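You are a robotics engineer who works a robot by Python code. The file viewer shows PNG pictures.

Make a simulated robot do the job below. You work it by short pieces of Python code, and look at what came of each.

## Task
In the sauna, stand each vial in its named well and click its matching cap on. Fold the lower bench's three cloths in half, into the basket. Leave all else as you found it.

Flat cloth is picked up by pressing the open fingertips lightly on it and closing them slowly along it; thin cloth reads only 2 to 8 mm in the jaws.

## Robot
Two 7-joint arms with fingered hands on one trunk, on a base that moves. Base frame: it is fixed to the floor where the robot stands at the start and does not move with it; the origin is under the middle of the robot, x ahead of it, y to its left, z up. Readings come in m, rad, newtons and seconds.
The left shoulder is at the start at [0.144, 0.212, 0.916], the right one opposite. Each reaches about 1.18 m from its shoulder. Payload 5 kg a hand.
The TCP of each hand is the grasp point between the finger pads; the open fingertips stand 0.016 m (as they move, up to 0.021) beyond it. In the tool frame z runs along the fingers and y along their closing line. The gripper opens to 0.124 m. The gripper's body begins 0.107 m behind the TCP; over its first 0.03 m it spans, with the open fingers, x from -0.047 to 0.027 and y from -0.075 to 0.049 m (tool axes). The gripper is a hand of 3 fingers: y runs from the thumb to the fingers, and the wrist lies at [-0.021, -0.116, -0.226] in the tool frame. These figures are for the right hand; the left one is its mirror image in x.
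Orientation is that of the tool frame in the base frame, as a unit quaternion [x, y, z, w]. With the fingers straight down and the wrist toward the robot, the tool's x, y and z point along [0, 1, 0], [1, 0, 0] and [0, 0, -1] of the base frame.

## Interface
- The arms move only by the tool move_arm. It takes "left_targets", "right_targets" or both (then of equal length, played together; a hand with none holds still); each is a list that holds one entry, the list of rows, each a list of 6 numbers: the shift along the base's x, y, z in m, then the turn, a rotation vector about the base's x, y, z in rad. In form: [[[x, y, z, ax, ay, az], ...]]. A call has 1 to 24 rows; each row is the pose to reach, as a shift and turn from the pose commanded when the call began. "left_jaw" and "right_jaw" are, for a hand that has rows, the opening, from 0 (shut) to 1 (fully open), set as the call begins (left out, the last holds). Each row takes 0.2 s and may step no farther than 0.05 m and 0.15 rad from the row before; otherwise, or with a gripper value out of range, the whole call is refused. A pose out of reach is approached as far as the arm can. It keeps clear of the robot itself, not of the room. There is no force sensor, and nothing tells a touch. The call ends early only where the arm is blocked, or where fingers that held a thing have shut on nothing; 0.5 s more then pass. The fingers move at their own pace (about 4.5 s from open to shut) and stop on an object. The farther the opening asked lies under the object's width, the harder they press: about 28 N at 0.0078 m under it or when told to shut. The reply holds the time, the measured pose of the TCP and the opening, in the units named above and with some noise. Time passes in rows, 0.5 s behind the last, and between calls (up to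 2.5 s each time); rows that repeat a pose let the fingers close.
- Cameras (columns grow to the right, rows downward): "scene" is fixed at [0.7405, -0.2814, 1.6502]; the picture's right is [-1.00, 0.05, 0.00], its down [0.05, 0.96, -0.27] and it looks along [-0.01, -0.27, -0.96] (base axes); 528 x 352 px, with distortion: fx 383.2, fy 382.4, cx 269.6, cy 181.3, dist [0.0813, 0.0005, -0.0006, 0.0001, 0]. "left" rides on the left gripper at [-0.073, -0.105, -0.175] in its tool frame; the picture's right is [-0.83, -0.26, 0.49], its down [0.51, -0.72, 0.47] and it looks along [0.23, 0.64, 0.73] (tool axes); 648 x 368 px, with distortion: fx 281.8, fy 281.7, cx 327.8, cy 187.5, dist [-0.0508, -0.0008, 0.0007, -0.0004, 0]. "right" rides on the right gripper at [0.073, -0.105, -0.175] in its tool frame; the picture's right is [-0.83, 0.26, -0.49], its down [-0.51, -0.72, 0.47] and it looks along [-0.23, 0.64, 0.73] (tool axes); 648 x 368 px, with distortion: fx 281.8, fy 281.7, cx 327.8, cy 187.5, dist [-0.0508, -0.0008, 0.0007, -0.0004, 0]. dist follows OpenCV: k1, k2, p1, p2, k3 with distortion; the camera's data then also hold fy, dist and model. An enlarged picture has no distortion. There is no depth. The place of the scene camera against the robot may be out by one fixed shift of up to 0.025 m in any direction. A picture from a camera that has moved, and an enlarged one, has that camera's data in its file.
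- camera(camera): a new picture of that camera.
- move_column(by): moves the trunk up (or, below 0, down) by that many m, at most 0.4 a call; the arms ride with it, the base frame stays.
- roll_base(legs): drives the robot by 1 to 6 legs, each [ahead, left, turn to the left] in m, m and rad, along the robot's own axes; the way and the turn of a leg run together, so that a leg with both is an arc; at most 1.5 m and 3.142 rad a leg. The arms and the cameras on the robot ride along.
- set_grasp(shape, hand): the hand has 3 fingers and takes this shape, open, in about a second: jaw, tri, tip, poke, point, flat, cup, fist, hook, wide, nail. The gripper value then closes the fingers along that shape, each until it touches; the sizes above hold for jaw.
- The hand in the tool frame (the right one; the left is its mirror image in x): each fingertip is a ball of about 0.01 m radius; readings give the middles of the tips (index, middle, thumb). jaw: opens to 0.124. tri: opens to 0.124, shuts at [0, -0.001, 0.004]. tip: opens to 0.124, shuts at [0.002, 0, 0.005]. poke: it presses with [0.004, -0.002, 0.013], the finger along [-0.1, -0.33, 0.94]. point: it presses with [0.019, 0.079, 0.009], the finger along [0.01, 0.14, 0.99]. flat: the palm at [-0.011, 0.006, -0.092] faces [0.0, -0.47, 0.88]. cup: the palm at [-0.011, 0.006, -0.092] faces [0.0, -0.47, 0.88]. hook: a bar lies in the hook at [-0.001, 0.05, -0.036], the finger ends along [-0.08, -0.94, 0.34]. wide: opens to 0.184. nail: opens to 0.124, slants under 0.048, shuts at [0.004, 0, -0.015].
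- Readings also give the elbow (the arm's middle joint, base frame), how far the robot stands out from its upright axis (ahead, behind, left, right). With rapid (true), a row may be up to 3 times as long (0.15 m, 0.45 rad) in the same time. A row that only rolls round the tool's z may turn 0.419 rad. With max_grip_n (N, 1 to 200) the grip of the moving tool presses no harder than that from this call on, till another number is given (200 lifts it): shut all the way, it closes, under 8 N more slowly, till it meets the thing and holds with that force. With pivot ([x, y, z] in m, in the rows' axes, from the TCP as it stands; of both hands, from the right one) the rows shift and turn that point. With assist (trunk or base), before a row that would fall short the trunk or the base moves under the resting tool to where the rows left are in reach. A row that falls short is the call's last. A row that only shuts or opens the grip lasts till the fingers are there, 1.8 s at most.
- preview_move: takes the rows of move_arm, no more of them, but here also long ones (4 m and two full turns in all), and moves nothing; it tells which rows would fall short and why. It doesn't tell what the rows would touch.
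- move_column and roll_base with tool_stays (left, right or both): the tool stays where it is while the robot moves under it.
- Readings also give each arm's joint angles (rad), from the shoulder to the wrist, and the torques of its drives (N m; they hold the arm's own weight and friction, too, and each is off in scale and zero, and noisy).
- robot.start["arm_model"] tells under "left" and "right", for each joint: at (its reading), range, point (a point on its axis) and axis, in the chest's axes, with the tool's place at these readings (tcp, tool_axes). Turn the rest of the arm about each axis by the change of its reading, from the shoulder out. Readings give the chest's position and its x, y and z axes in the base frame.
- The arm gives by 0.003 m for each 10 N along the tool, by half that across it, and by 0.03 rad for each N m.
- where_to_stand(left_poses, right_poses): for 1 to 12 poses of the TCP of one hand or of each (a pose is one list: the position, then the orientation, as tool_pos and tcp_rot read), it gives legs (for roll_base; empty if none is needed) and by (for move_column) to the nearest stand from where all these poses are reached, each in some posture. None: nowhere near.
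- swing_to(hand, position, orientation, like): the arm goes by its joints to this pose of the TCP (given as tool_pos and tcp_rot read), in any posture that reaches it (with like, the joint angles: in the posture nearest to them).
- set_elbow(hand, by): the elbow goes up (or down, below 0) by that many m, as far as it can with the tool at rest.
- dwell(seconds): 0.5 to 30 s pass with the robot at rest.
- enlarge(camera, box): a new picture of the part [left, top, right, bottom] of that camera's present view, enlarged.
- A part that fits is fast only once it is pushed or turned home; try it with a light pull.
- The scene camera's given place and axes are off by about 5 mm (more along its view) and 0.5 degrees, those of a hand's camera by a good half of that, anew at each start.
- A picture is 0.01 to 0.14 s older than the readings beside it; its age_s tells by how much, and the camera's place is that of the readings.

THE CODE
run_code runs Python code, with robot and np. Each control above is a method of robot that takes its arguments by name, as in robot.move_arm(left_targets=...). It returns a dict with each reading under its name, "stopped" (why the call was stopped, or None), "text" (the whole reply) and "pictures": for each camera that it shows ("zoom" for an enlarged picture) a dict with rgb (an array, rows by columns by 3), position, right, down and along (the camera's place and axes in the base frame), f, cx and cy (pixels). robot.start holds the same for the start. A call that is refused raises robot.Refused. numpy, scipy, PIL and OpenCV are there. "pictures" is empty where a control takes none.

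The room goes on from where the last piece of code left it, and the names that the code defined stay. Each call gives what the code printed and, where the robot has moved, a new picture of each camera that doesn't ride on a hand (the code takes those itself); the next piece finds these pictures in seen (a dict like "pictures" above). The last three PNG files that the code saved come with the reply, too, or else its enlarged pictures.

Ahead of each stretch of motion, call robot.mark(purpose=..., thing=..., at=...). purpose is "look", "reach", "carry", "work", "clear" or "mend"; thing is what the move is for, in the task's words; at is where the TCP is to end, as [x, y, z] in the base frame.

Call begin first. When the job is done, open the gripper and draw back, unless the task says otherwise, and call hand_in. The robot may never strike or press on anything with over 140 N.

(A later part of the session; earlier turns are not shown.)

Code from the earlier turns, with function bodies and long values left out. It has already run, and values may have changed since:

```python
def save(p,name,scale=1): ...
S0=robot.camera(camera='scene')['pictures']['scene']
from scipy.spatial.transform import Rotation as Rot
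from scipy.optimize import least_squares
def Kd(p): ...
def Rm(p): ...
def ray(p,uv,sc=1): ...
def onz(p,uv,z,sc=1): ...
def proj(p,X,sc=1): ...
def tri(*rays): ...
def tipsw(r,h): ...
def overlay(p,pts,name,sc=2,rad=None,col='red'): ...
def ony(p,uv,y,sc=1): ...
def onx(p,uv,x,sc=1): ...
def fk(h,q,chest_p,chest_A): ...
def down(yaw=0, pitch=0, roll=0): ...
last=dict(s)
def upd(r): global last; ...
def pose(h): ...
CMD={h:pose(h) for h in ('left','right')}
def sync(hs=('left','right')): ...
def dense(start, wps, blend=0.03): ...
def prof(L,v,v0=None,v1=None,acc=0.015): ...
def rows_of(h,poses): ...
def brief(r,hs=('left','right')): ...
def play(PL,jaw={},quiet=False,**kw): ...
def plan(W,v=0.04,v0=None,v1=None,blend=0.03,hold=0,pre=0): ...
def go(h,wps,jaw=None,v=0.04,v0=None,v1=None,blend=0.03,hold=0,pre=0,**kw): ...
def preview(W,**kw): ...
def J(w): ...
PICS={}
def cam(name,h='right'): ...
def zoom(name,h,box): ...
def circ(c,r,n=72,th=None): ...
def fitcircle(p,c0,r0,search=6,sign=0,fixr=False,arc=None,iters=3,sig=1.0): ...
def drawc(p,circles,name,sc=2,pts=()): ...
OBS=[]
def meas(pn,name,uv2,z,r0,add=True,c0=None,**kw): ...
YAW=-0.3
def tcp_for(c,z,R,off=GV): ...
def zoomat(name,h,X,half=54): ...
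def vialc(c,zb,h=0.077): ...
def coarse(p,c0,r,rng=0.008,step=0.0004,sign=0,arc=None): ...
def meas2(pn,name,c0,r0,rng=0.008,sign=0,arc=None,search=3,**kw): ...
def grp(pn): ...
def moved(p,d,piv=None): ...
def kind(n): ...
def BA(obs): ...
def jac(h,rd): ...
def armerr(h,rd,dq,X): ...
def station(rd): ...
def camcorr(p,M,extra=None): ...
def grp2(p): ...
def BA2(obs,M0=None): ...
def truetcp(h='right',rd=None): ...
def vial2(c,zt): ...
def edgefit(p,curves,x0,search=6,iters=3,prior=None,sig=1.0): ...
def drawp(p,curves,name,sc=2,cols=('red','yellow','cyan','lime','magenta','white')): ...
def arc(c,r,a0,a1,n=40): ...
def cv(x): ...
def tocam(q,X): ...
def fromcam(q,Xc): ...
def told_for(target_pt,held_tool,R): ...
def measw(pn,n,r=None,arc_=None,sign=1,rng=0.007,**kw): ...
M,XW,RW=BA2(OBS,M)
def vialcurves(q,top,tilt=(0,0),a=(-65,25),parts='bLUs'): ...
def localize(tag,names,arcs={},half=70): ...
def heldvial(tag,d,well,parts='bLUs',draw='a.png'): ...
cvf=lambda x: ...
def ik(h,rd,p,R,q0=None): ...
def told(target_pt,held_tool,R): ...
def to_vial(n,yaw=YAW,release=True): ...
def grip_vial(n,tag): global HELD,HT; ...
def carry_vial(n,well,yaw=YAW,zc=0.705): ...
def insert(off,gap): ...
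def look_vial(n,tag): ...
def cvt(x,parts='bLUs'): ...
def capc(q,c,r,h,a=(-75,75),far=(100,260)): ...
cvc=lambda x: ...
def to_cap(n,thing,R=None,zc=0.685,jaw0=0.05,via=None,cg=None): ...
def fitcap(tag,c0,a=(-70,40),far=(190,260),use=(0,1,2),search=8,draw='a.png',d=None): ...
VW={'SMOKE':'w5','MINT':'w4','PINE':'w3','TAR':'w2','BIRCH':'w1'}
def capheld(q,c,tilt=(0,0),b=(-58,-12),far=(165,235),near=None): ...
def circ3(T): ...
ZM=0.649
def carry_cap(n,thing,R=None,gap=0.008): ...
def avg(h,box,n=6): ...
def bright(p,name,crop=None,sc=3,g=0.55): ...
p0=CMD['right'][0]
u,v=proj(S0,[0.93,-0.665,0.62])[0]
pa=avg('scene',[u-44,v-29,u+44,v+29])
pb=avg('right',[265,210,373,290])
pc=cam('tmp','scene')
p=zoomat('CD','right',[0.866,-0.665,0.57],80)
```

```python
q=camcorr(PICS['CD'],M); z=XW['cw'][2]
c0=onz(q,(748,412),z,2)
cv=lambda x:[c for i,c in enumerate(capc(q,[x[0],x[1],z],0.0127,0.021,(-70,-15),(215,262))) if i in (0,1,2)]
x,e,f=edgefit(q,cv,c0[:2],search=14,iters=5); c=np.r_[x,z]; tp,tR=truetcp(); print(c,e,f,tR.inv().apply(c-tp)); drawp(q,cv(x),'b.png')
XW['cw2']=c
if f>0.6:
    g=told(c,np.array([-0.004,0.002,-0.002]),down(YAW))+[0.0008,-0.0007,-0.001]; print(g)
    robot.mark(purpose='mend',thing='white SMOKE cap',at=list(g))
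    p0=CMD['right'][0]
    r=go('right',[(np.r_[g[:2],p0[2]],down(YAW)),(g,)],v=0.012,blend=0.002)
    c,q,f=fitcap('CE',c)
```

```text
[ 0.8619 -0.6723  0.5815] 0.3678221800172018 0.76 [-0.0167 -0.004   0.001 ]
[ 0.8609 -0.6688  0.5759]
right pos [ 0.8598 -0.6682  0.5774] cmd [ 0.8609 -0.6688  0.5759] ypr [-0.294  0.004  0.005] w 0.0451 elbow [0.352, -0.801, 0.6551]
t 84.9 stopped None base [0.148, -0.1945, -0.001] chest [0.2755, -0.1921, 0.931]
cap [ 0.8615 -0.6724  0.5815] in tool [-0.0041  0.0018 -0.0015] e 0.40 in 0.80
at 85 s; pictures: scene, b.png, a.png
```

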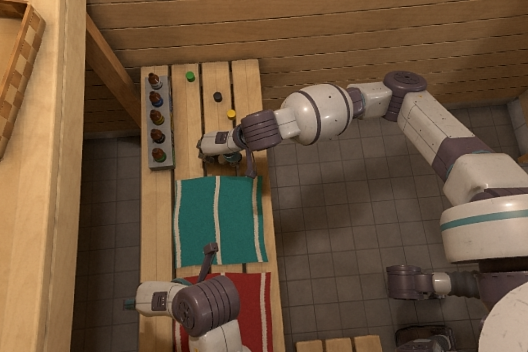

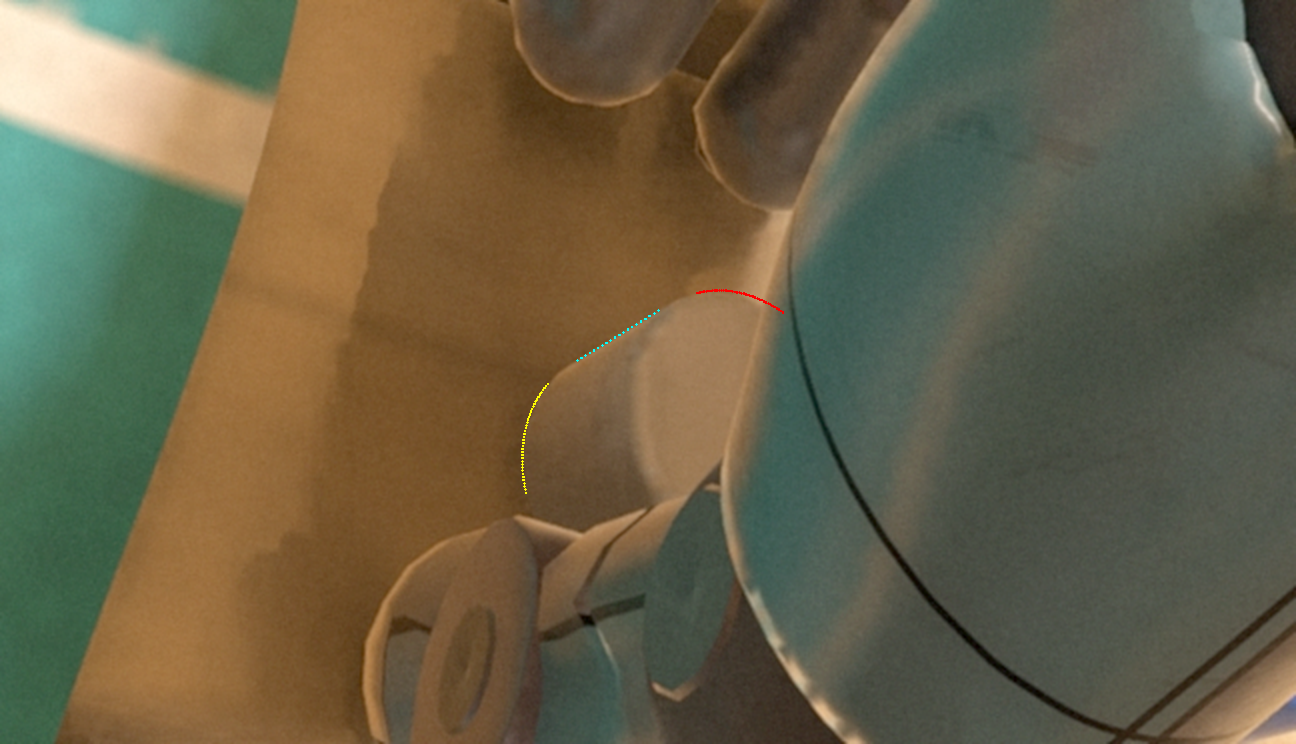

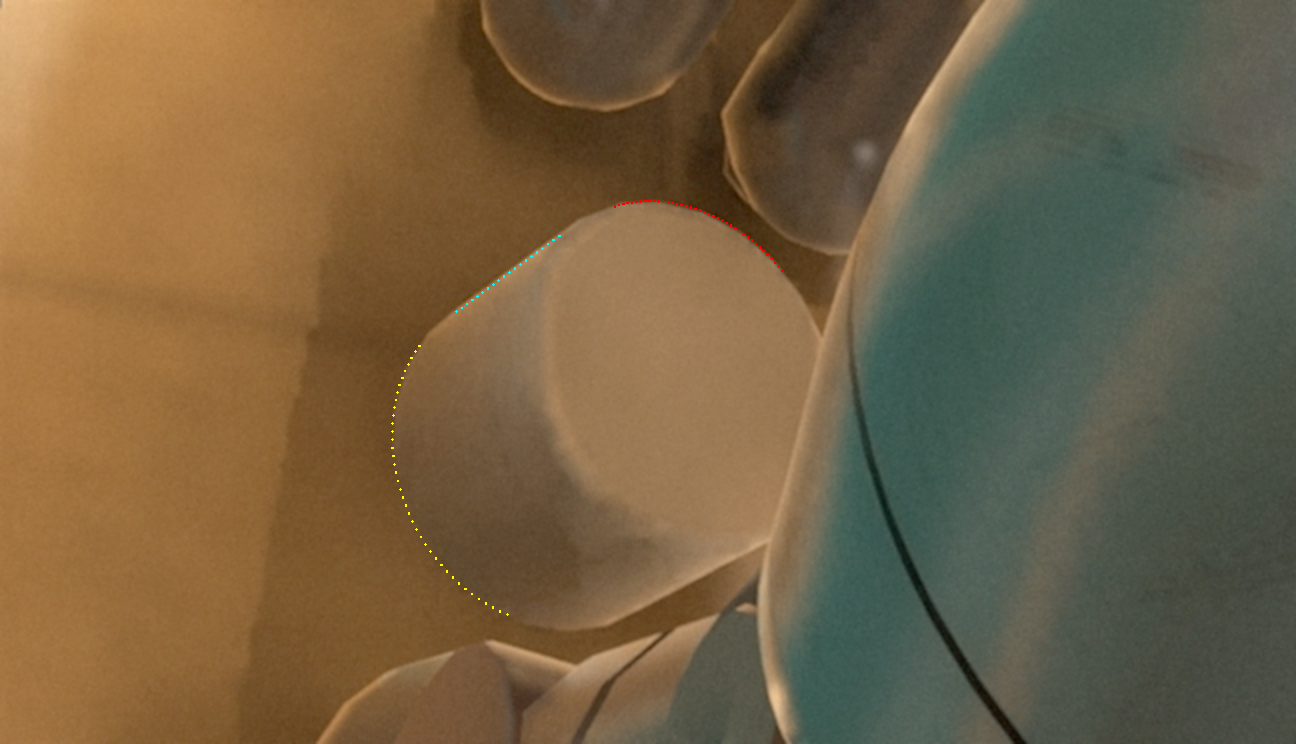

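```python
r=go('right',[(CMD['right'][0],)],jaw=J(0.0145),max_grip_n=12)
print(last['right_fingertips'],circ3(last['right_fingertips']))
def fitheld(tag,z,d=None,draw='a.png',c0=None,search=12):
    tp,tR=truetcp()
    if c0 is None:
        cc,_=circ3(last['right_fingertips']); c0=tp+tR.apply([cc[0]-0.0015,cc[1]+0.0026,0]); c0[2]=z
    p=zoomat(tag,'right',c0-[0,0,0.008],60); q=camcorr(p,M,d)
    x,e,f=edgefit(q,lambda x:capheld(q,[x[0],x[1],z]),c0[:2],search=search,iters=4); c=np.r_[x,z]
    print('held cap',c,'in tool',tR.inv().apply(c-tp),'e %.2f in %.2f'%(e,f))
    drawp(q,capheld(q,c)+[circ(c,0.0125,36),circ(c-[0,0,.021],0.0127,36)],draw); return c,q,f
c,q,f=fitheld('CF',XW['cw'][2])
```

```text
right pos [ 0.86   -0.6682  0.5773] cmd [ 0.8609 -0.6688  0.5759] ypr [-0.294  0.002  0.004] w 0.0165 elbow [0.352, -0.801, 0.6551]
t 86.4 stopped None base [0.148, -0.1945, -0.001] chest [0.2756, -0.1921, 0.9309]
[[0.0091, 0.0172, 0.0053], [-0.0159, 0.0181, 0.0054], [0.0009, -0.0193, 0.0034]] (array([-0.004,  0.001]), np.float64(0.02085589509139578))
held cap [ 0.8631 -0.6733  0.5815] in tool [-0.0046  0.0034 -0.0016] e 0.11 in 0.94
at 86 s; pictures: scene, a.png
```

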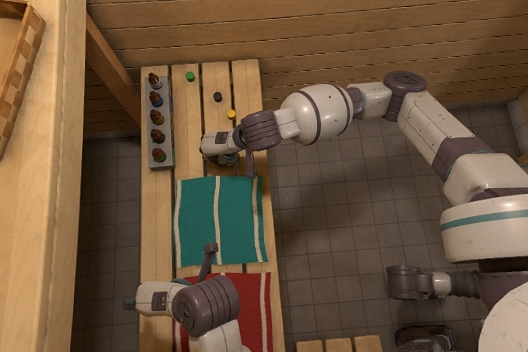

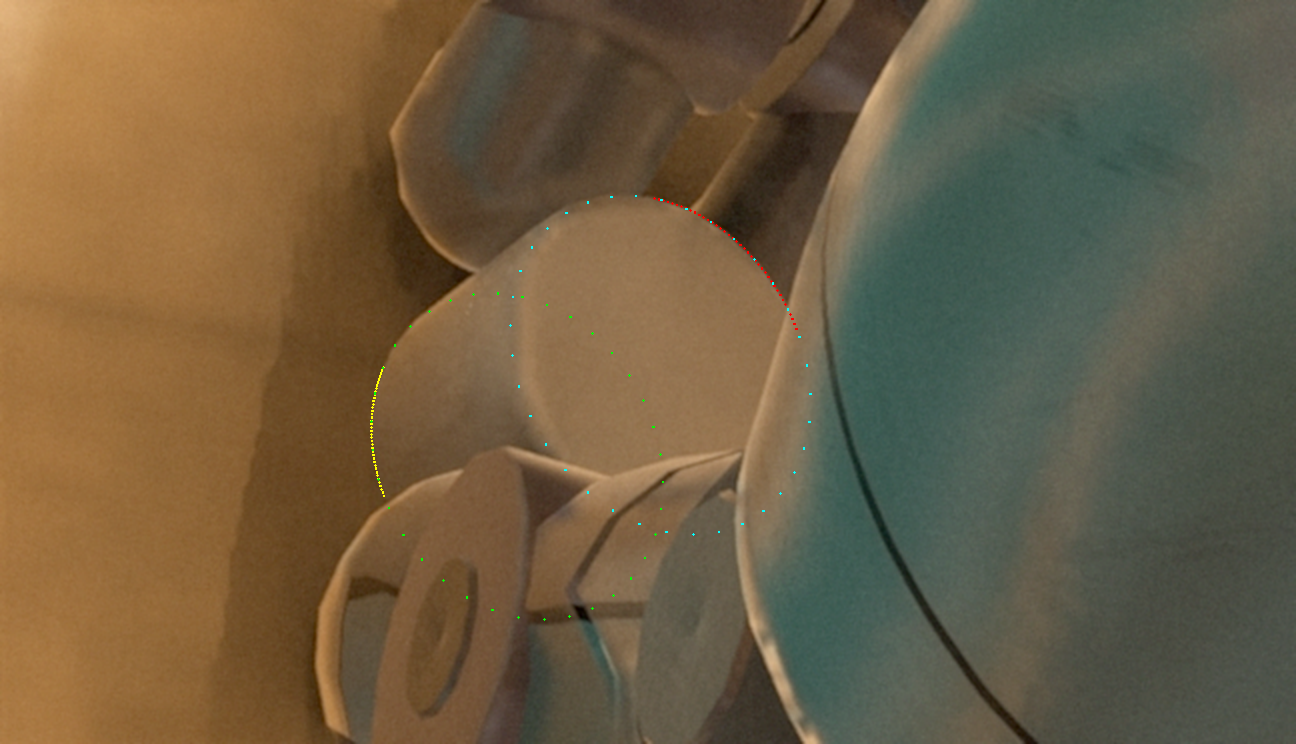

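```python
tp,tR=truetcp(); HELD=tocam(q,c); HT=tR.inv().apply(c-tp)
carry_cap('SMOKE','white SMOKE cap',gap=0.007); print(last['right_fingertips'],circ3(last['right_fingertips']))
def chan(p):
    a=np.asarray(p['rgb'],float); ch=np.clip(128+250*((a[...,0]-a[...,2])/(a[...,0]+a[...,2]+10)-0.3),0,255); q=dict(p); q['rgb']=np.repeat(ch[...,None],3,2); return q
def kind(n): return {'w':'w','c':'c','m':'m'}.get(n[0],'v')
def mouth(pn,n,store=True):
    p=PICS[pn]; m=XW.get('m'+n,np.r_[XW[VW[n]][:2],ZM]); uv=proj(camcorr(p,M),m)[0]; c0=onz(p,uv,m[2]); pc=chan(p)
    c=coarse(pc,c0,0.0054,rng=0.004,step=0.0003,sign=1); c,r,e,f=fitcircle(pc,c,0.0054,search=2.5,sign=1)
    print(pn,n,c,'r %.4f e %.2f in %.2f'%(r,e,f))
    if store and f>0.6:
        OBS[:]=[o for o in OBS if not(o[0]==pn and o[1]=='m'+n)]; OBS.append((pn,'m'+n,proj(p,c)[0],None))
    return c,r
for n in VW: mouth('SM'+n,n)
for n in ('MINT','PINE','TAR'):
    zoomat('CG'+n,'right',np.r_[XW[VW[n]][:2],ZM-0.02],70); cr=mouth('CG'+n,n)
drawc(PICS['CGTAR'],[cr],'b.png')
p=zoomat('CGv','right',np.r_[XW['w5'][:2],ZM],70); q=camcorr(p,M); m=np.r_[XW['w5'][:2],ZM]
drawp(q,capheld(q,fromcam(q,HELD))+vialcurves(q,m,parts='LU')+[circ(m,0.0055,36),circ(XW['w5'],RW)],'a.png')
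```

```text
right pos [ 1.0521 -0.9016  0.6722] cmd [ 1.0526 -0.9021  0.6714] ypr [-0.294 -0.002  0.003] w 0.0154 elbow [0.534, -0.7779, 0.7422]
t 89.3 stopped None base [0.148, -0.1945, -0.001] chest [0.2756, -0.1922, 0.9309]
[[0.0091, 0.0172, 0.0053], [-0.0159, 0.0181, 0.0054], [-0.0003, -0.0198, 0.0035]] (array([-0.004 ,  0.0008]), np.float64(0.020965434819956198))
SMSMOKE SMOKE [ 1.0546 -0.9044  0.649 ] r 0.0047 e 0.10 in 1.00
SMMINT MINT [ 1.0501 -0.8456  0.649 ] r 0.0048 e 0.01 in 1.00
SMPINE PINE [ 1.0471 -0.787   0.649 ] r 0.0049 e 0.10 in 1.00
SMTAR TAR [ 1.0435 -0.7281  0.649 ] r 0.0051 e 0.10 in 1.00
SMBIRCH BIRCH [ 1.0378 -0.6701  0.649 ] r 0.0052 e 0.09 in 1.00
CGMINT MINT [ 1.0467 -0.8479  0.649 ] r 0.0052 e 0.20 in 0.93
CGPINE PINE [ 1.0434 -0.791   0.649 ] r 0.0053 e 0.19 in 0.97
CGTAR TAR [ 1.0394 -0.7333  0.649 ] r 0.0053 e 0.31 in 0.82
at 89 s; pictures: scene, b.png, a.png
```

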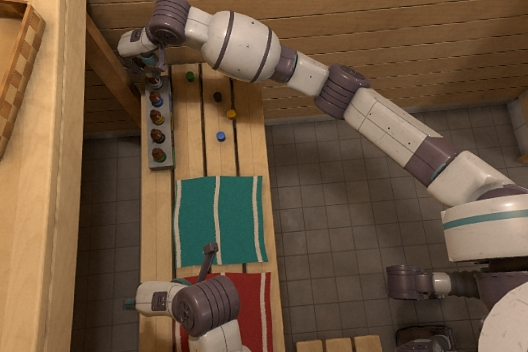

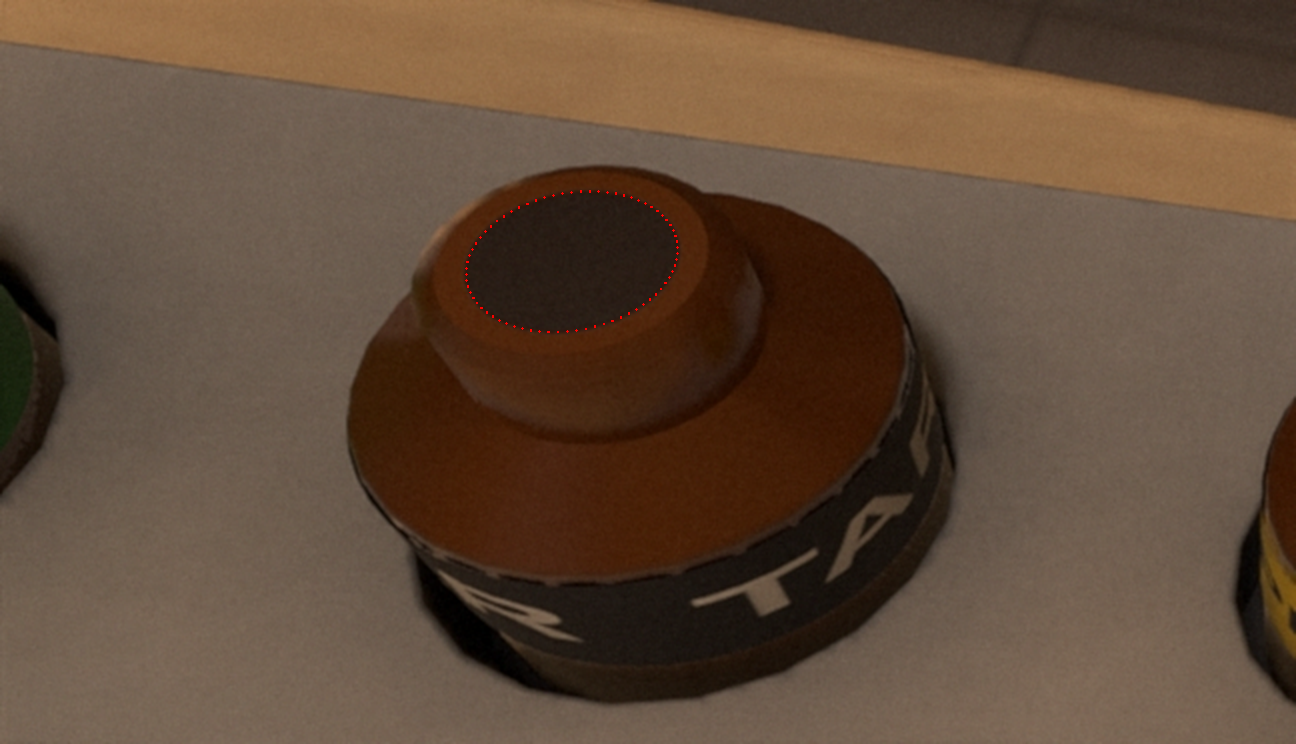

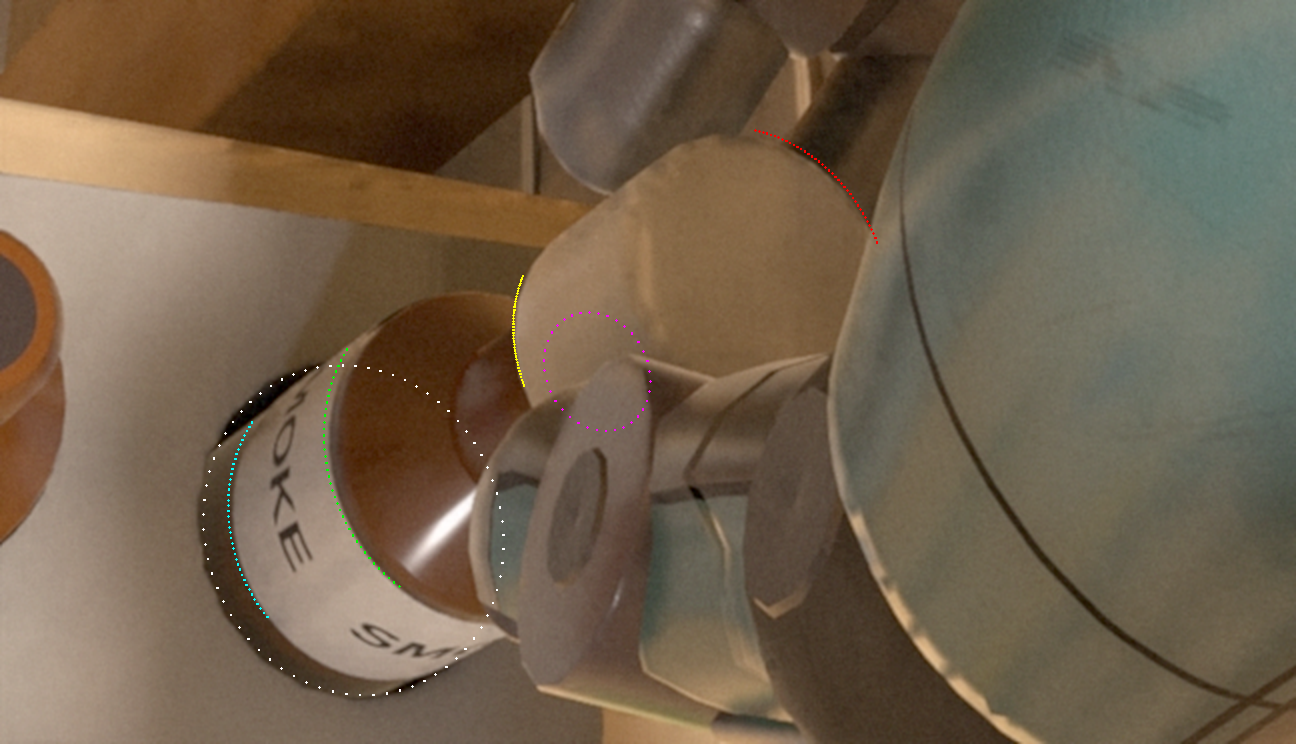

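```python
def BA3(obs,M0,X0):
    blocks={'scene':np.r_[[.015]*3,[.008]*3],'dqright':np.full(7,.003),'mright':np.r_[[.002]*3,[.004]*3]}
    for o in obs:
        p=PICS[o[0]]
        if p['cam']!='scene':
            blocks[('g',grp2(p))]=np.r_[[.0003]*3,[.0008]*3]; blocks[('st',station(p['rd']))]=np.array([.002,.002,.002])
    names=sorted(set(o[1] for o in obs)); init={**{'m'+n:XW[VW[n]] for n in VW},**X0}
    keys=list(blocks); sig=np.concatenate([blocks[k] for k in keys]); nb=len(sig)
    x0=np.r_[np.concatenate([M0.get(k,0*blocks[k]) for k in keys]),np.concatenate([init[n][:2] for n in names]),ZM,X0['w1'][2],X0['cb'][2],X0['TAR'][2],RW]
    def unpack(x):
        M={};i=0
        for k in keys: M[k]=x[i:i+len(blocks[k])]; i+=len(blocks[k])
        z=dict(m=x[-5],w=x[-4],c=x[-3],v=x[-2])
        return M,{n:np.array([x[nb+2*i],x[nb+2*i+1],z[kind(n)]]) for i,n in enumerate(names)},x[-1]
    def res(x):
        M,X,rw=unpack(x); out=[]; cache={}
        for pn,n,uv,ra in obs:
            if pn not in cache: q=camcorr(PICS[pn],M); cache[pn]=(q,Rm(q))
            q,R=cache[pn]; Xc=(X[n]-q['position'])@R; dep=Xc[2]
            sg={'w':0.00012,'c':0.0004,'v':0.0003,'m':0.00015}[kind(n)]*q['f']/dep
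            out+=list((Xc[:2]/dep*q['f']+[q['cx'],q['cy']]-uv)/sg)
            if ra and kind(n)=='w': out.append((ra*dep-rw)/0.0002)
        return np.r_[out,x[:nb]/sig]
    o=least_squares(res,x0,x_scale=1e-3,loss='soft_l1',max_nfev=15); M,X,rw=unpack(o.x)
    print('rms',np.sqrt(np.mean(o.fun**2)),'rw',rw)
    return M,X,rw
az=np.degrees(np.arctan2(*(PICS['CGv']['position']-XW['w5'])[[1,0]]))
measw('CGv','w5',arc_=(az-40,az+60),fixr=True,rng=0.002)
import time; t0=time.time()
M,X2,RW=BA3(OBS,M,XW); XW.update(X2); print(time.time()-t0)
for n in sorted(X2): print(n,X2[n])
for k in ('scene','dqright','mright'): print(k,M[k])
ZM=XW['mTAR'][2]
```

```text
CGv w5 [ 1.0518 -0.9036  0.596 ] r 0.0172 e 0.40 in 0.74
rms 0.49737217445701287 rw 0.017304002249484116
4.8655102252960205
BIRCH [ 0.9266 -0.7996  0.6401]
MINT [ 0.779  -0.802   0.6401]
PINE [ 0.8062 -0.926   0.6401]
SMOKE [ 0.8112 -0.7334  0.6401]
TAR [ 0.9248 -0.679   0.6401]
cb [ 0.8652 -0.7436  0.5816]
cg [ 0.9572 -0.9474  0.5816]
ck [ 0.8731 -0.8748  0.5816]
cw [ 0.8508 -0.6703  0.5816]
cy [ 0.8323 -0.8129  0.5816]
mBIRCH [ 1.0351 -0.6786  0.6481]
mMINT [ 1.0482 -0.8524  0.6481]
mPINE [ 1.0449 -0.7944  0.6481]
mSMOKE [ 1.0529 -0.9107  0.6481]
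mTAR [ 1.041  -0.736   0.6481]
w1 [ 1.0358 -0.6781  0.5962]
w2 [ 1.0402 -0.7359  0.5962]
w3 [ 1.0445 -0.7937  0.5962]
w4 [ 1.0488 -0.8515  0.5962]
w5 [ 1.0532 -0.9093  0.5962]
scene [-0.0065 -0.0124 -0.0131 -0.0013 -0.0051  0.0043]
dqright [-0.001   0.0059 -0.0001  0.0028 -0.0025  0.0081  0.0009]
mright [ 0.0001 -0.0005 -0.0001 -0.0027 -0.0013  0.0027]
at 89 s; pictures: none, as the robot has not moved
```

```python
def captovial(pn,n,d=None,draw='a.png',parts='LU'):
    q=camcorr(PICS[pn],M,d); c0=fromcam(q,HELD); m=XW['m'+n]
    cvs=lambda x:capheld(q,[x[0],x[1],c0[2]],x[2:4],b=(-75,-15),far=(170,265))
    x,e,f=edgefit(q,cvs,[c0[0],c0[1],0,0],search=7,iters=4,prior=[.003,.003,.03,.03])
    bot=np.array([x[0],x[1],c0[2]-0.01])+Rot.from_rotvec([x[2],x[3],0]).apply([0,0,-0.011])
    xv,ev,fv=edgefit(q,lambda x:vialcurves(q,[x[0],x[1],m[2]],a=(-60,50),parts=parts),m[:2],search=7,iters=4)
    print('cap pred',c0,'fit',x,'e %.2f in %.2f'%(e,f),'| vial fit-model',xv-m[:2],'e %.2f in %.2f'%(ev,fv))
    off=np.r_[(xv+m[:2])/2-bot[:2],0]; gap=bot[2]-m[2]; print('off',off,'gap %.4f'%gap)
    drawp(q,cvs(x)+vialcurves(q,np.r_[xv,m[2]],a=(-60,50),parts=parts)+[circ(m,0.0055,36)],draw); return off,gap
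HELD=tocam(camcorr(PICS['CF'],M),onz(camcorr(PICS['CF'],M),proj(q if False else camcorr(PICS['CF'],M),fromcam(camcorr(PICS['CF'],M),HELD))[0],XW['cb'][2]))
off,gap=captovial('CGv','SMOKE')
```

```text
cap pred [ 1.053  -0.9101  0.6771] fit [ 1.0526 -0.91   -0.0413 -0.0223] e 0.15 in 0.94 | vial fit-model [0.0003 0.0001] e 0.11 in 0.99
off [ 0.0002 -0.0002  0.    ] gap 0.0081
at 89 s; pictures: a.png
```

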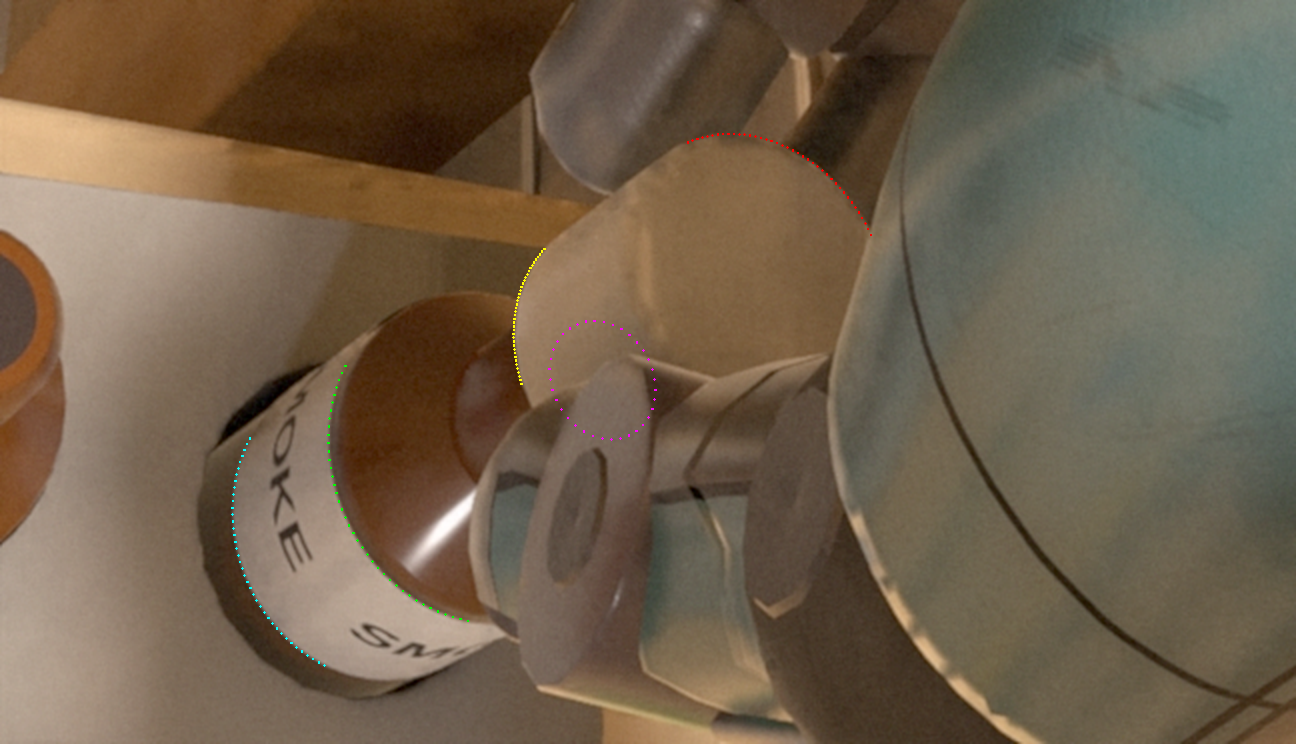

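```python
def force(h='right'):
    # vertical force estimate from the change of joint torques is noisy; give the lag instead
    return np.array(last[h+'_tool_pos'])-CMD[h][0]
def capdepth(tag,n,draw='a.png',z0=None,search=10):
    m=XW['m'+n]; p=zoomat(tag,'right',m,70); q=camcorr(p,M); c0=fromcam(q,HELD)
    xv,ev,fv=edgefit(q,lambda x:vialcurves(q,[x[0],x[1],m[2]],a=(-60,10),parts='LU'),m[:2],search=7,iters=4)
    cvs=lambda x:capheld(q,[xv[0]+x[1],xv[1]+x[1],x[0]],b=(-75,-15),far=(170,265))
    x,e,f=edgefit(q,cvs,[c0[2] if z0 is None else z0,0],search=search,iters=4)
    print('cap if held: over neck %.4f'%(m[2]-(c0[2]-0.021)),'lateral',(c0-m)[:2],'| seen on axis: %.4f'%(m[2]-(x[0]-0.021)),'side %.4f e %.2f in %.2f'%(x[1],e,f),'vial',xv-m[:2],'lag',force())
    drawp(q,cvs(x)+vialcurves(q,np.r_[xv,m[2]],a=(-60,10),parts='LU'),draw); return m[2]-(x[0]-0.021)
robot.mark(purpose='work',thing='white SMOKE cap',at=list(CMD['right'][0]-[0,0,0.024]))
print(last['right_joint torques'])
p0=CMD['right'][0]+off
r=go('right',[(p0-[0,0,gap+0.0145],)],v=0.005,v0=0.004,v1=0.002)
print(last['right_fingertips'],last['right_joint torques'])
capdepth('CH','SMOKE')
```

```text
[32.13, 26.98, 12.42, 11.97, -0.16, 1.35, 0.39]
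right pos [ 1.0519 -0.9021  0.6506] cmd [ 1.0528 -0.9023  0.6489] ypr [-0.295 -0.005  0.004] w 0.0161 elbow [0.5301, -0.7759, 0.733]
t 91.0 stopped None base [0.148, -0.1945, -0.001] chest [0.2755, -0.1921, 0.931]
[[0.0091, 0.0172, 0.0053], [-0.0156, 0.0174, 0.0053], [-0.0003, -0.0198, 0.0035]] [31.52, 26.8, 11.75, 11.45, -0.07, 1.1, 0.34]
cap if held: over neck 0.0137 lateral [0.     0.0004] | seen on axis: 0.0139 side -0.0000 e 0.15 in 0.96 vial [0.0001 0.0002] lag [-0.0009  0.0002  0.0017]
at 91 s; pictures: scene, a.png
```

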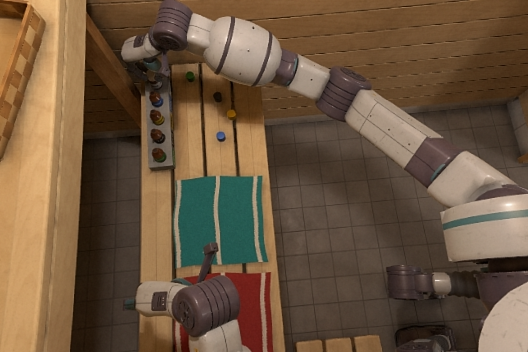

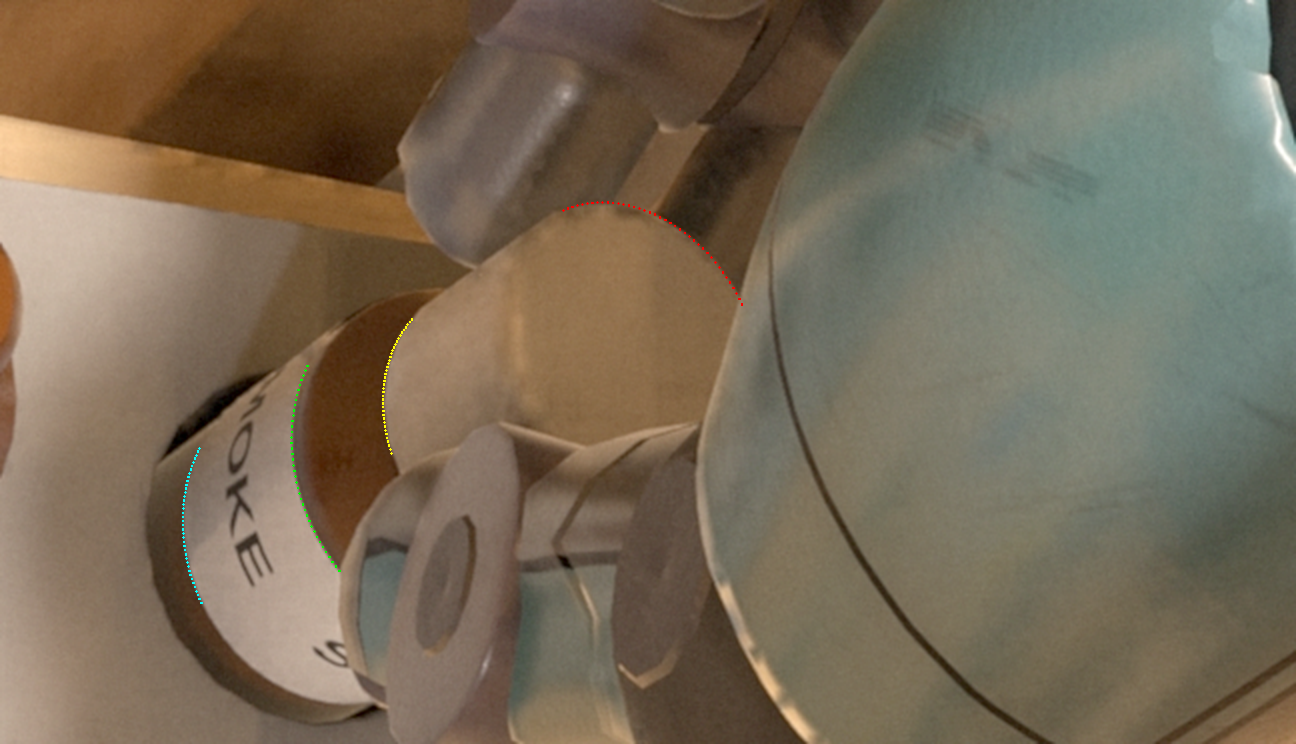

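```python
r=go('right',[(CMD['right'][0]-[0,0,0.005],)],v=0.002,v0=0.002,v1=0.002)
print(last['right_fingertips'],last['right_joint torques'])
capdepth('CI','SMOKE')
```

```text
right pos [ 1.0523 -0.9022  0.6487] cmd [ 1.0528 -0.9023  0.6439] ypr [-0.295 -0.007  0.002] w 0.0185 elbow [0.5291, -0.7759, 0.7321]
t 92.1 stopped None base [0.148, -0.1945, -0.001] chest [0.2752, -0.1918, 0.931]
[[0.009, 0.0161, 0.0042], [-0.0149, 0.0171, 0.0039], [0.0004, -0.0188, 0.003]] [27.66, 25.31, 9.85, 9.89, -0.08, 0.48, 0.28]
cap if held: over neck 0.0155 lateral [0.0005 0.0004] | seen on axis: 0.0137 side 0.0002 e 0.19 in 0.93 vial [0.0003 0.0002] lag [-0.0005  0.0001  0.0048]
at 92 s; pictures: scene, a.png
```

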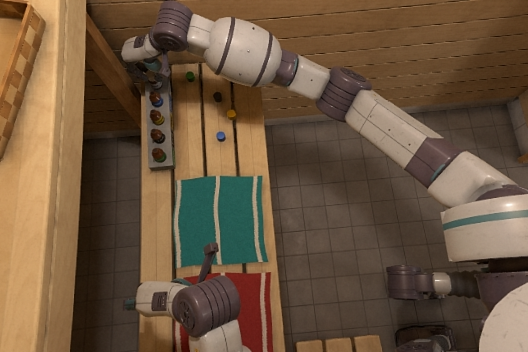

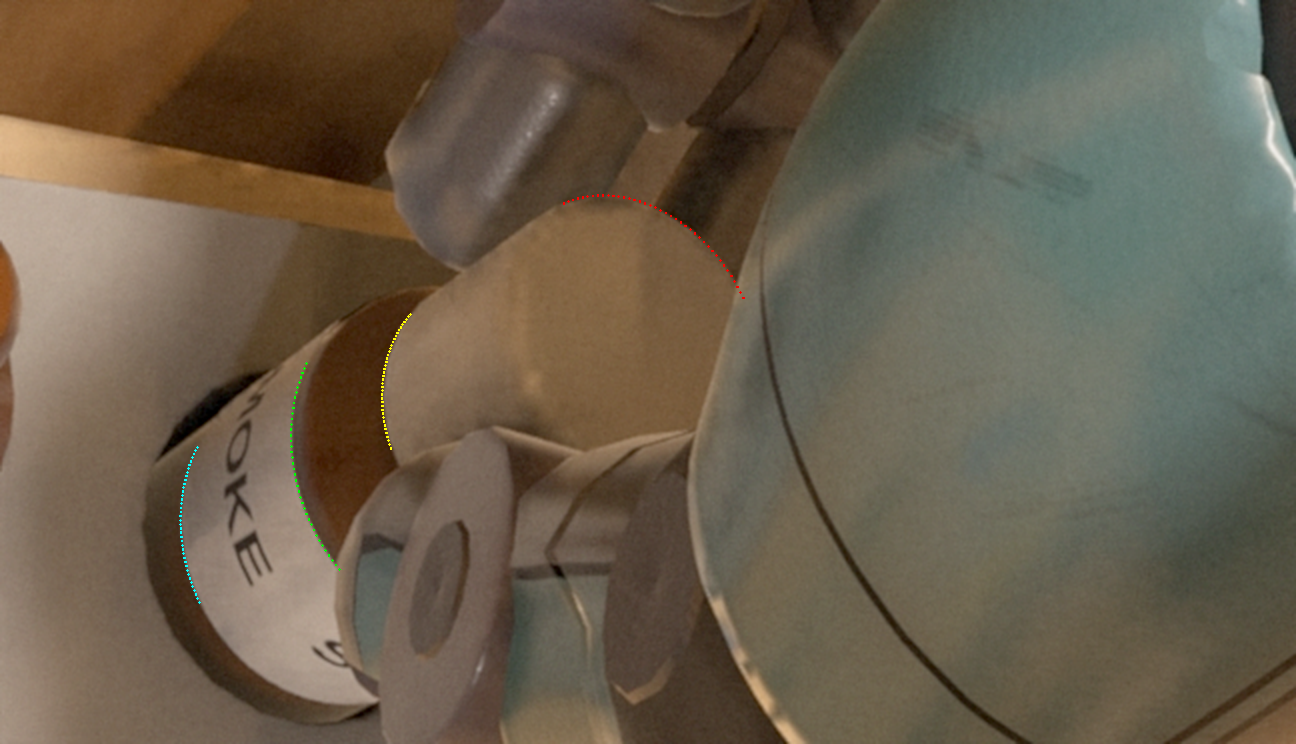

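```python
r=go('right',[(CMD['right'][0]-[0,0,0.005],)],v=0.0017,v0=0.0017,v1=0.0017,pre=2,jaw=J(0.0105),max_grip_n=24)
print(last['right_fingertips'],last['right_joint torques'])
capdepth('CJ','SMOKE',z0=ZM+0.021-0.0145)
```

```text
right pos [ 1.0519 -0.9016  0.6479] cmd [ 1.0528 -0.9023  0.6389] ypr [-0.294 -0.011  0.002] w 0.0172 elbow [0.529, -0.776, 0.731]
t 93.2 stopped None base [0.148, -0.1945, -0.001] chest [0.2747, -0.1914, 0.9311]
[[0.0075, 0.0153, 0.0036], [-0.0157, 0.0164, 0.004], [0.0006, -0.0182, 0.0031]] [23.31, 22.71, 8.33, 6.81, -0.2, -0.04, 0.17]
cap if held: over neck 0.0162 lateral [0.0004 0.0008] | seen on axis: 0.0138 side 0.0001 e 0.22 in 0.88 vial [0.0001 0.0003] lag [-0.0009  0.0007  0.009 ]
at 93 s; pictures: scene, a.png
```

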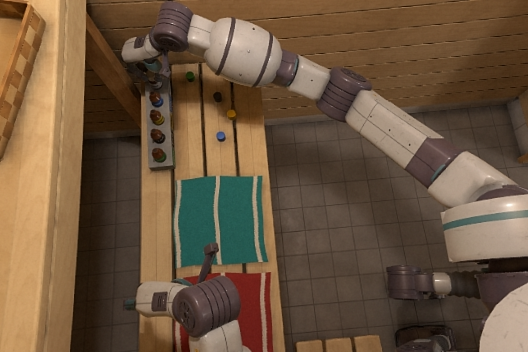

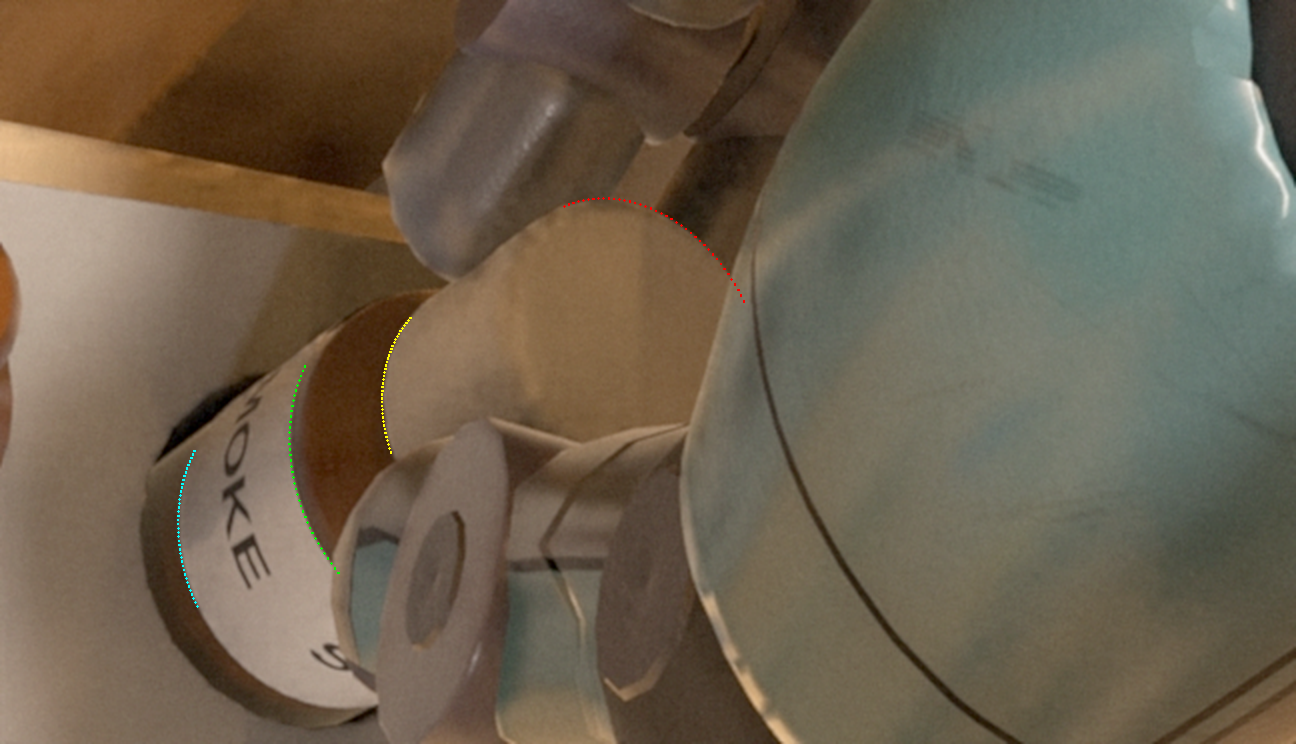

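```python
T0=np.array([32.13, 26.98, 12.42, 11.97, -0.16, 1.35, 0.39])
def fest(T0):
    tp=np.array(last['right_tool_pos']); Jm=np.array([np.cross(a,tp-pt) for pt,a in jac('right',last)])
    dT=np.array(last['right_joint torques'])-T0; w=np.array([1/.8,1/.6,1/.5,1/.3,1/.1,1/.08,1/.08])
    return np.linalg.lstsq(Jm*w[:,None],-dT*w,rcond=None)[0]
print(fest(T0))
for i in range(2):
    r=go('right',[(CMD['right'][0]-[0,0,0.006],)],v=0.002,v0=0.002,v1=0.002)
    print(last['right_fingertips'],'F',fest(T0))
    dep=capdepth('CK%d'%i,'SMOKE',z0=ZM+0.021-0.015,search=14)
    if dep>0.0148 or r['stopped']: break
```

```text
[-0.4104  0.2227 12.6   ]
right pos [ 1.0518 -0.9015  0.6471] cmd [ 1.0528 -0.9023  0.6329] ypr [-0.295 -0.017  0.002] w 0.0176 elbow [0.5279, -0.776, 0.7299]
t 94.2 stopped None base [0.148, -0.1945, -0.001] chest [0.2737, -0.1908, 0.9313]
[[0.0075, 0.0153, 0.0036], [-0.0157, 0.0164, 0.004], [0.0006, -0.0182, 0.0031]] F [-0.6666 -0.4666 19.9818]
cap if held: over neck 0.0170 lateral [0.0002 0.0011] | seen on axis: 0.0139 side 0.0001 e 0.20 in 0.84 vial [0.0002 0.0002] lag [-0.001   0.0008  0.0142]
right pos [ 1.0522 -0.9014  0.6455] cmd [ 1.0528 -0.9023  0.6269] ypr [-0.294 -0.018  0.001] w 0.0178 elbow [0.527, -0.7748, 0.7279]
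t 95.2 stopped None base [0.148, -0.1945, -0.001] chest [0.2732, -0.1903, 0.9314]
[[0.0075, 0.0153, 0.0036], [-0.0157, 0.0164, 0.004], [0.0006, -0.0182, 0.0031]] F [-0.9643 -0.4301 26.0892]
cap if held: over neck 0.0186 lateral [0.0003 0.0011] | seen on axis: 0.0147 side 0.0002 e 0.19 in 0.80 vial [0.0003 0.0004] lag [-0.0006  0.0009  0.0186]
at 95 s; pictures: scene, a.png
```

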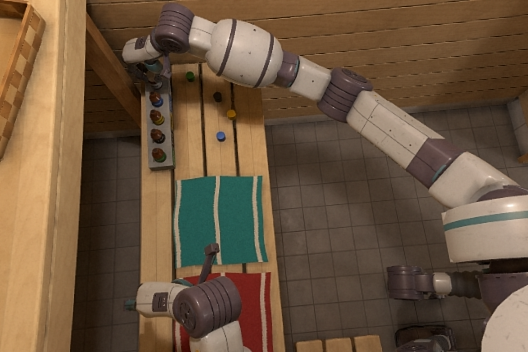

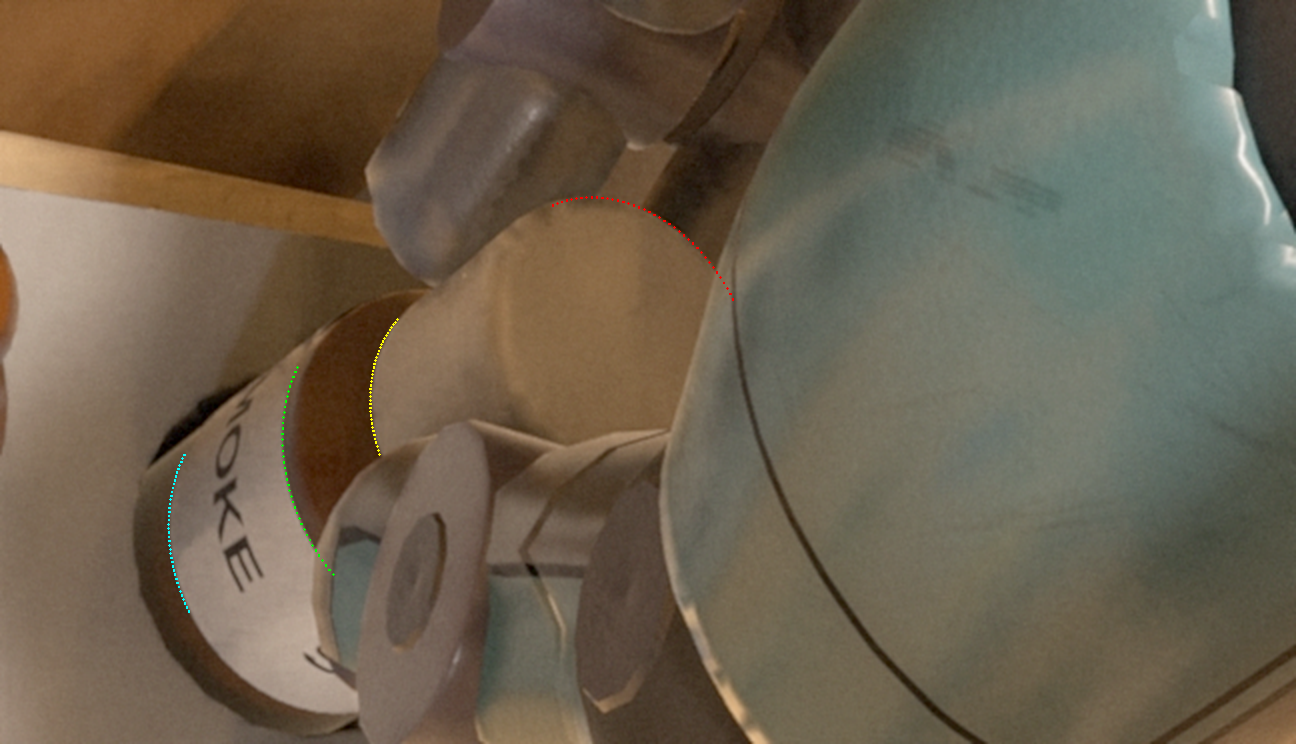

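```python
r=go('right',[(CMD['right'][0]-[0,0,0.006],)],v=0.002,v0=0.002,v1=0.002)
print(last['right_fingertips'],'F',fest(T0))
dep=capdepth('CL','SMOKE',z0=ZM+0.021-0.0155,search=16)
```

```text
right pos [ 1.0517 -0.9011  0.6425] cmd [ 1.0528 -0.9023  0.6209] ypr [-0.294 -0.021  0.002] w 0.018 elbow [0.5259, -0.7749, 0.726]
t 96.1 stopped None base [0.148, -0.1945, -0.001] chest [0.2729, -0.19, 0.9315]
[[0.0075, 0.0153, 0.0036], [-0.0157, 0.0164, 0.004], [0.0006, -0.0182, 0.0031]] F [-0.9371 -0.0156 29.8296]
cap if held: over neck 0.0218 lateral [0.0002 0.0013] | seen on axis: 0.0148 side 0.0001 e 0.28 in 0.78 vial [0.0003 0.0004] lag [-0.0011  0.0012  0.0216]
at 96 s; pictures: scene, a.png
```

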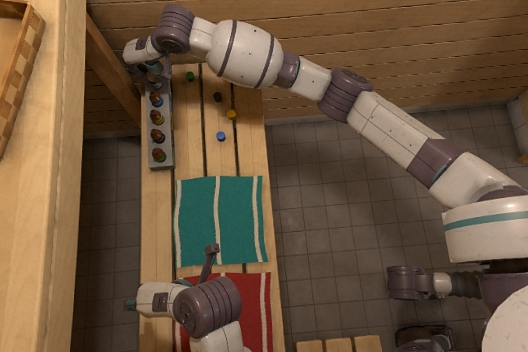

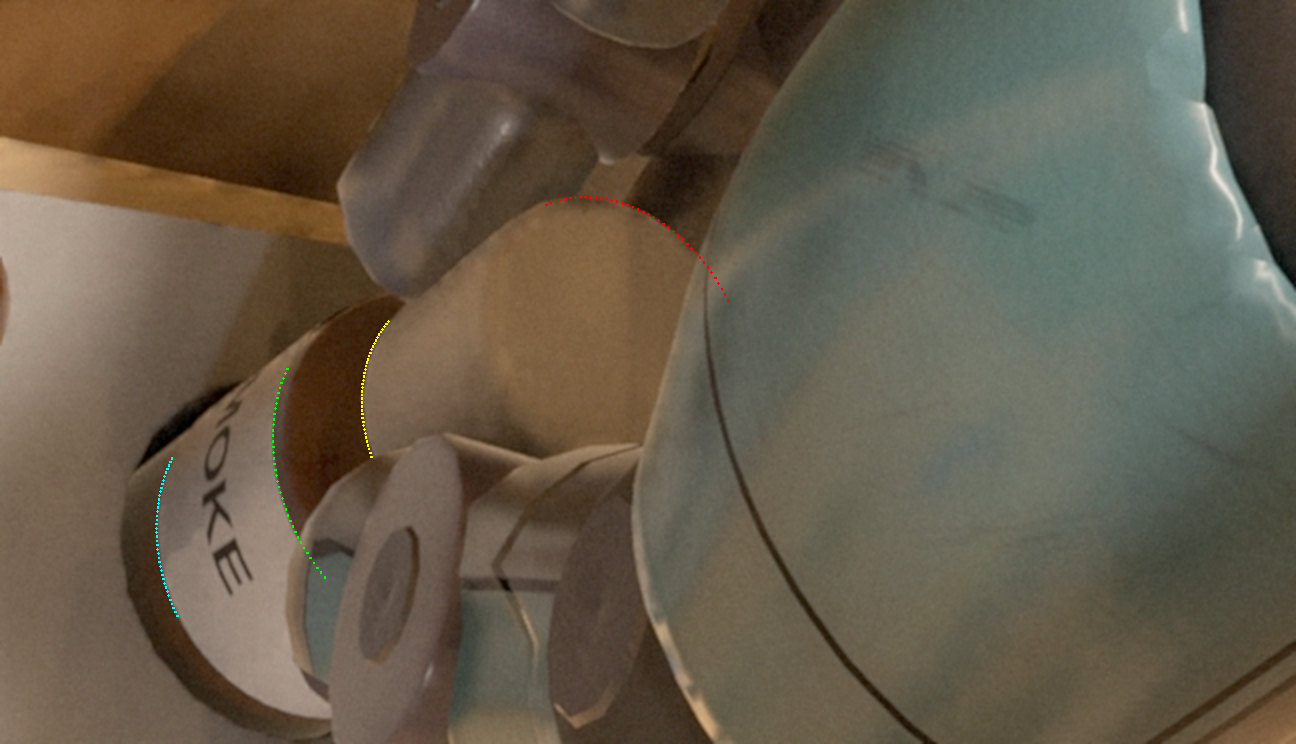

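```python
def pullcheck(tag,n,lift=0.006,draw='a.png'):
    z=last['right_tool_pos'][2]; p0=CMD['right'][0]
    r=go('right',[(np.r_[p0[:2],z+lift],)],v=0.012,v0=0.01,v1=0.004,jaw=J(0.0135),max_grip_n=14)
    m=XW['m'+n]; p=zoomat(tag,'right',m,70); q=camcorr(p,M); best=None
    for dz in np.arange(0,0.0101,0.002):
        x,e,f=edgefit(q,lambda x:vialcurves(q,[m[0]+x[1],m[1]+x[1],m[2]+x[0]],a=(-60,0),parts='LU'),[dz,0],search=7,iters=3)
        if best is None or f>best[2]: best=(x,e,f)
    x=best[0]; print('vial lifted by %.4f'%x[0],best,last['right_fingertips'])
    drawp(q,vialcurves(q,m,a=(-60,0),parts='LU')+vialcurves(q,m+[x[1],x[1],x[0]],a=(-60,0),parts='LU'),draw); return x[0]
up=pullcheck('CM','SMOKE')
```

```text
right pos [ 1.0524 -0.9015  0.6496] cmd [ 1.0528 -0.9023  0.6485] ypr [-0.295 -0.002  0.003] w 0.0167 elbow [0.53, -0.775, 0.7321]
t 97.4 stopped None base [0.148, -0.1945, -0.001] chest [0.2755, -0.1921, 0.931]
vial lifted by 0.0078 (array([0.0078, 0.0009]), 0.2952721670001361, 0.7625) [[0.0093, 0.0164, 0.0044], [-0.016, 0.0179, 0.0055], [0.0006, -0.0182, 0.0031]]
at 97 s; pictures: scene, a.png
```

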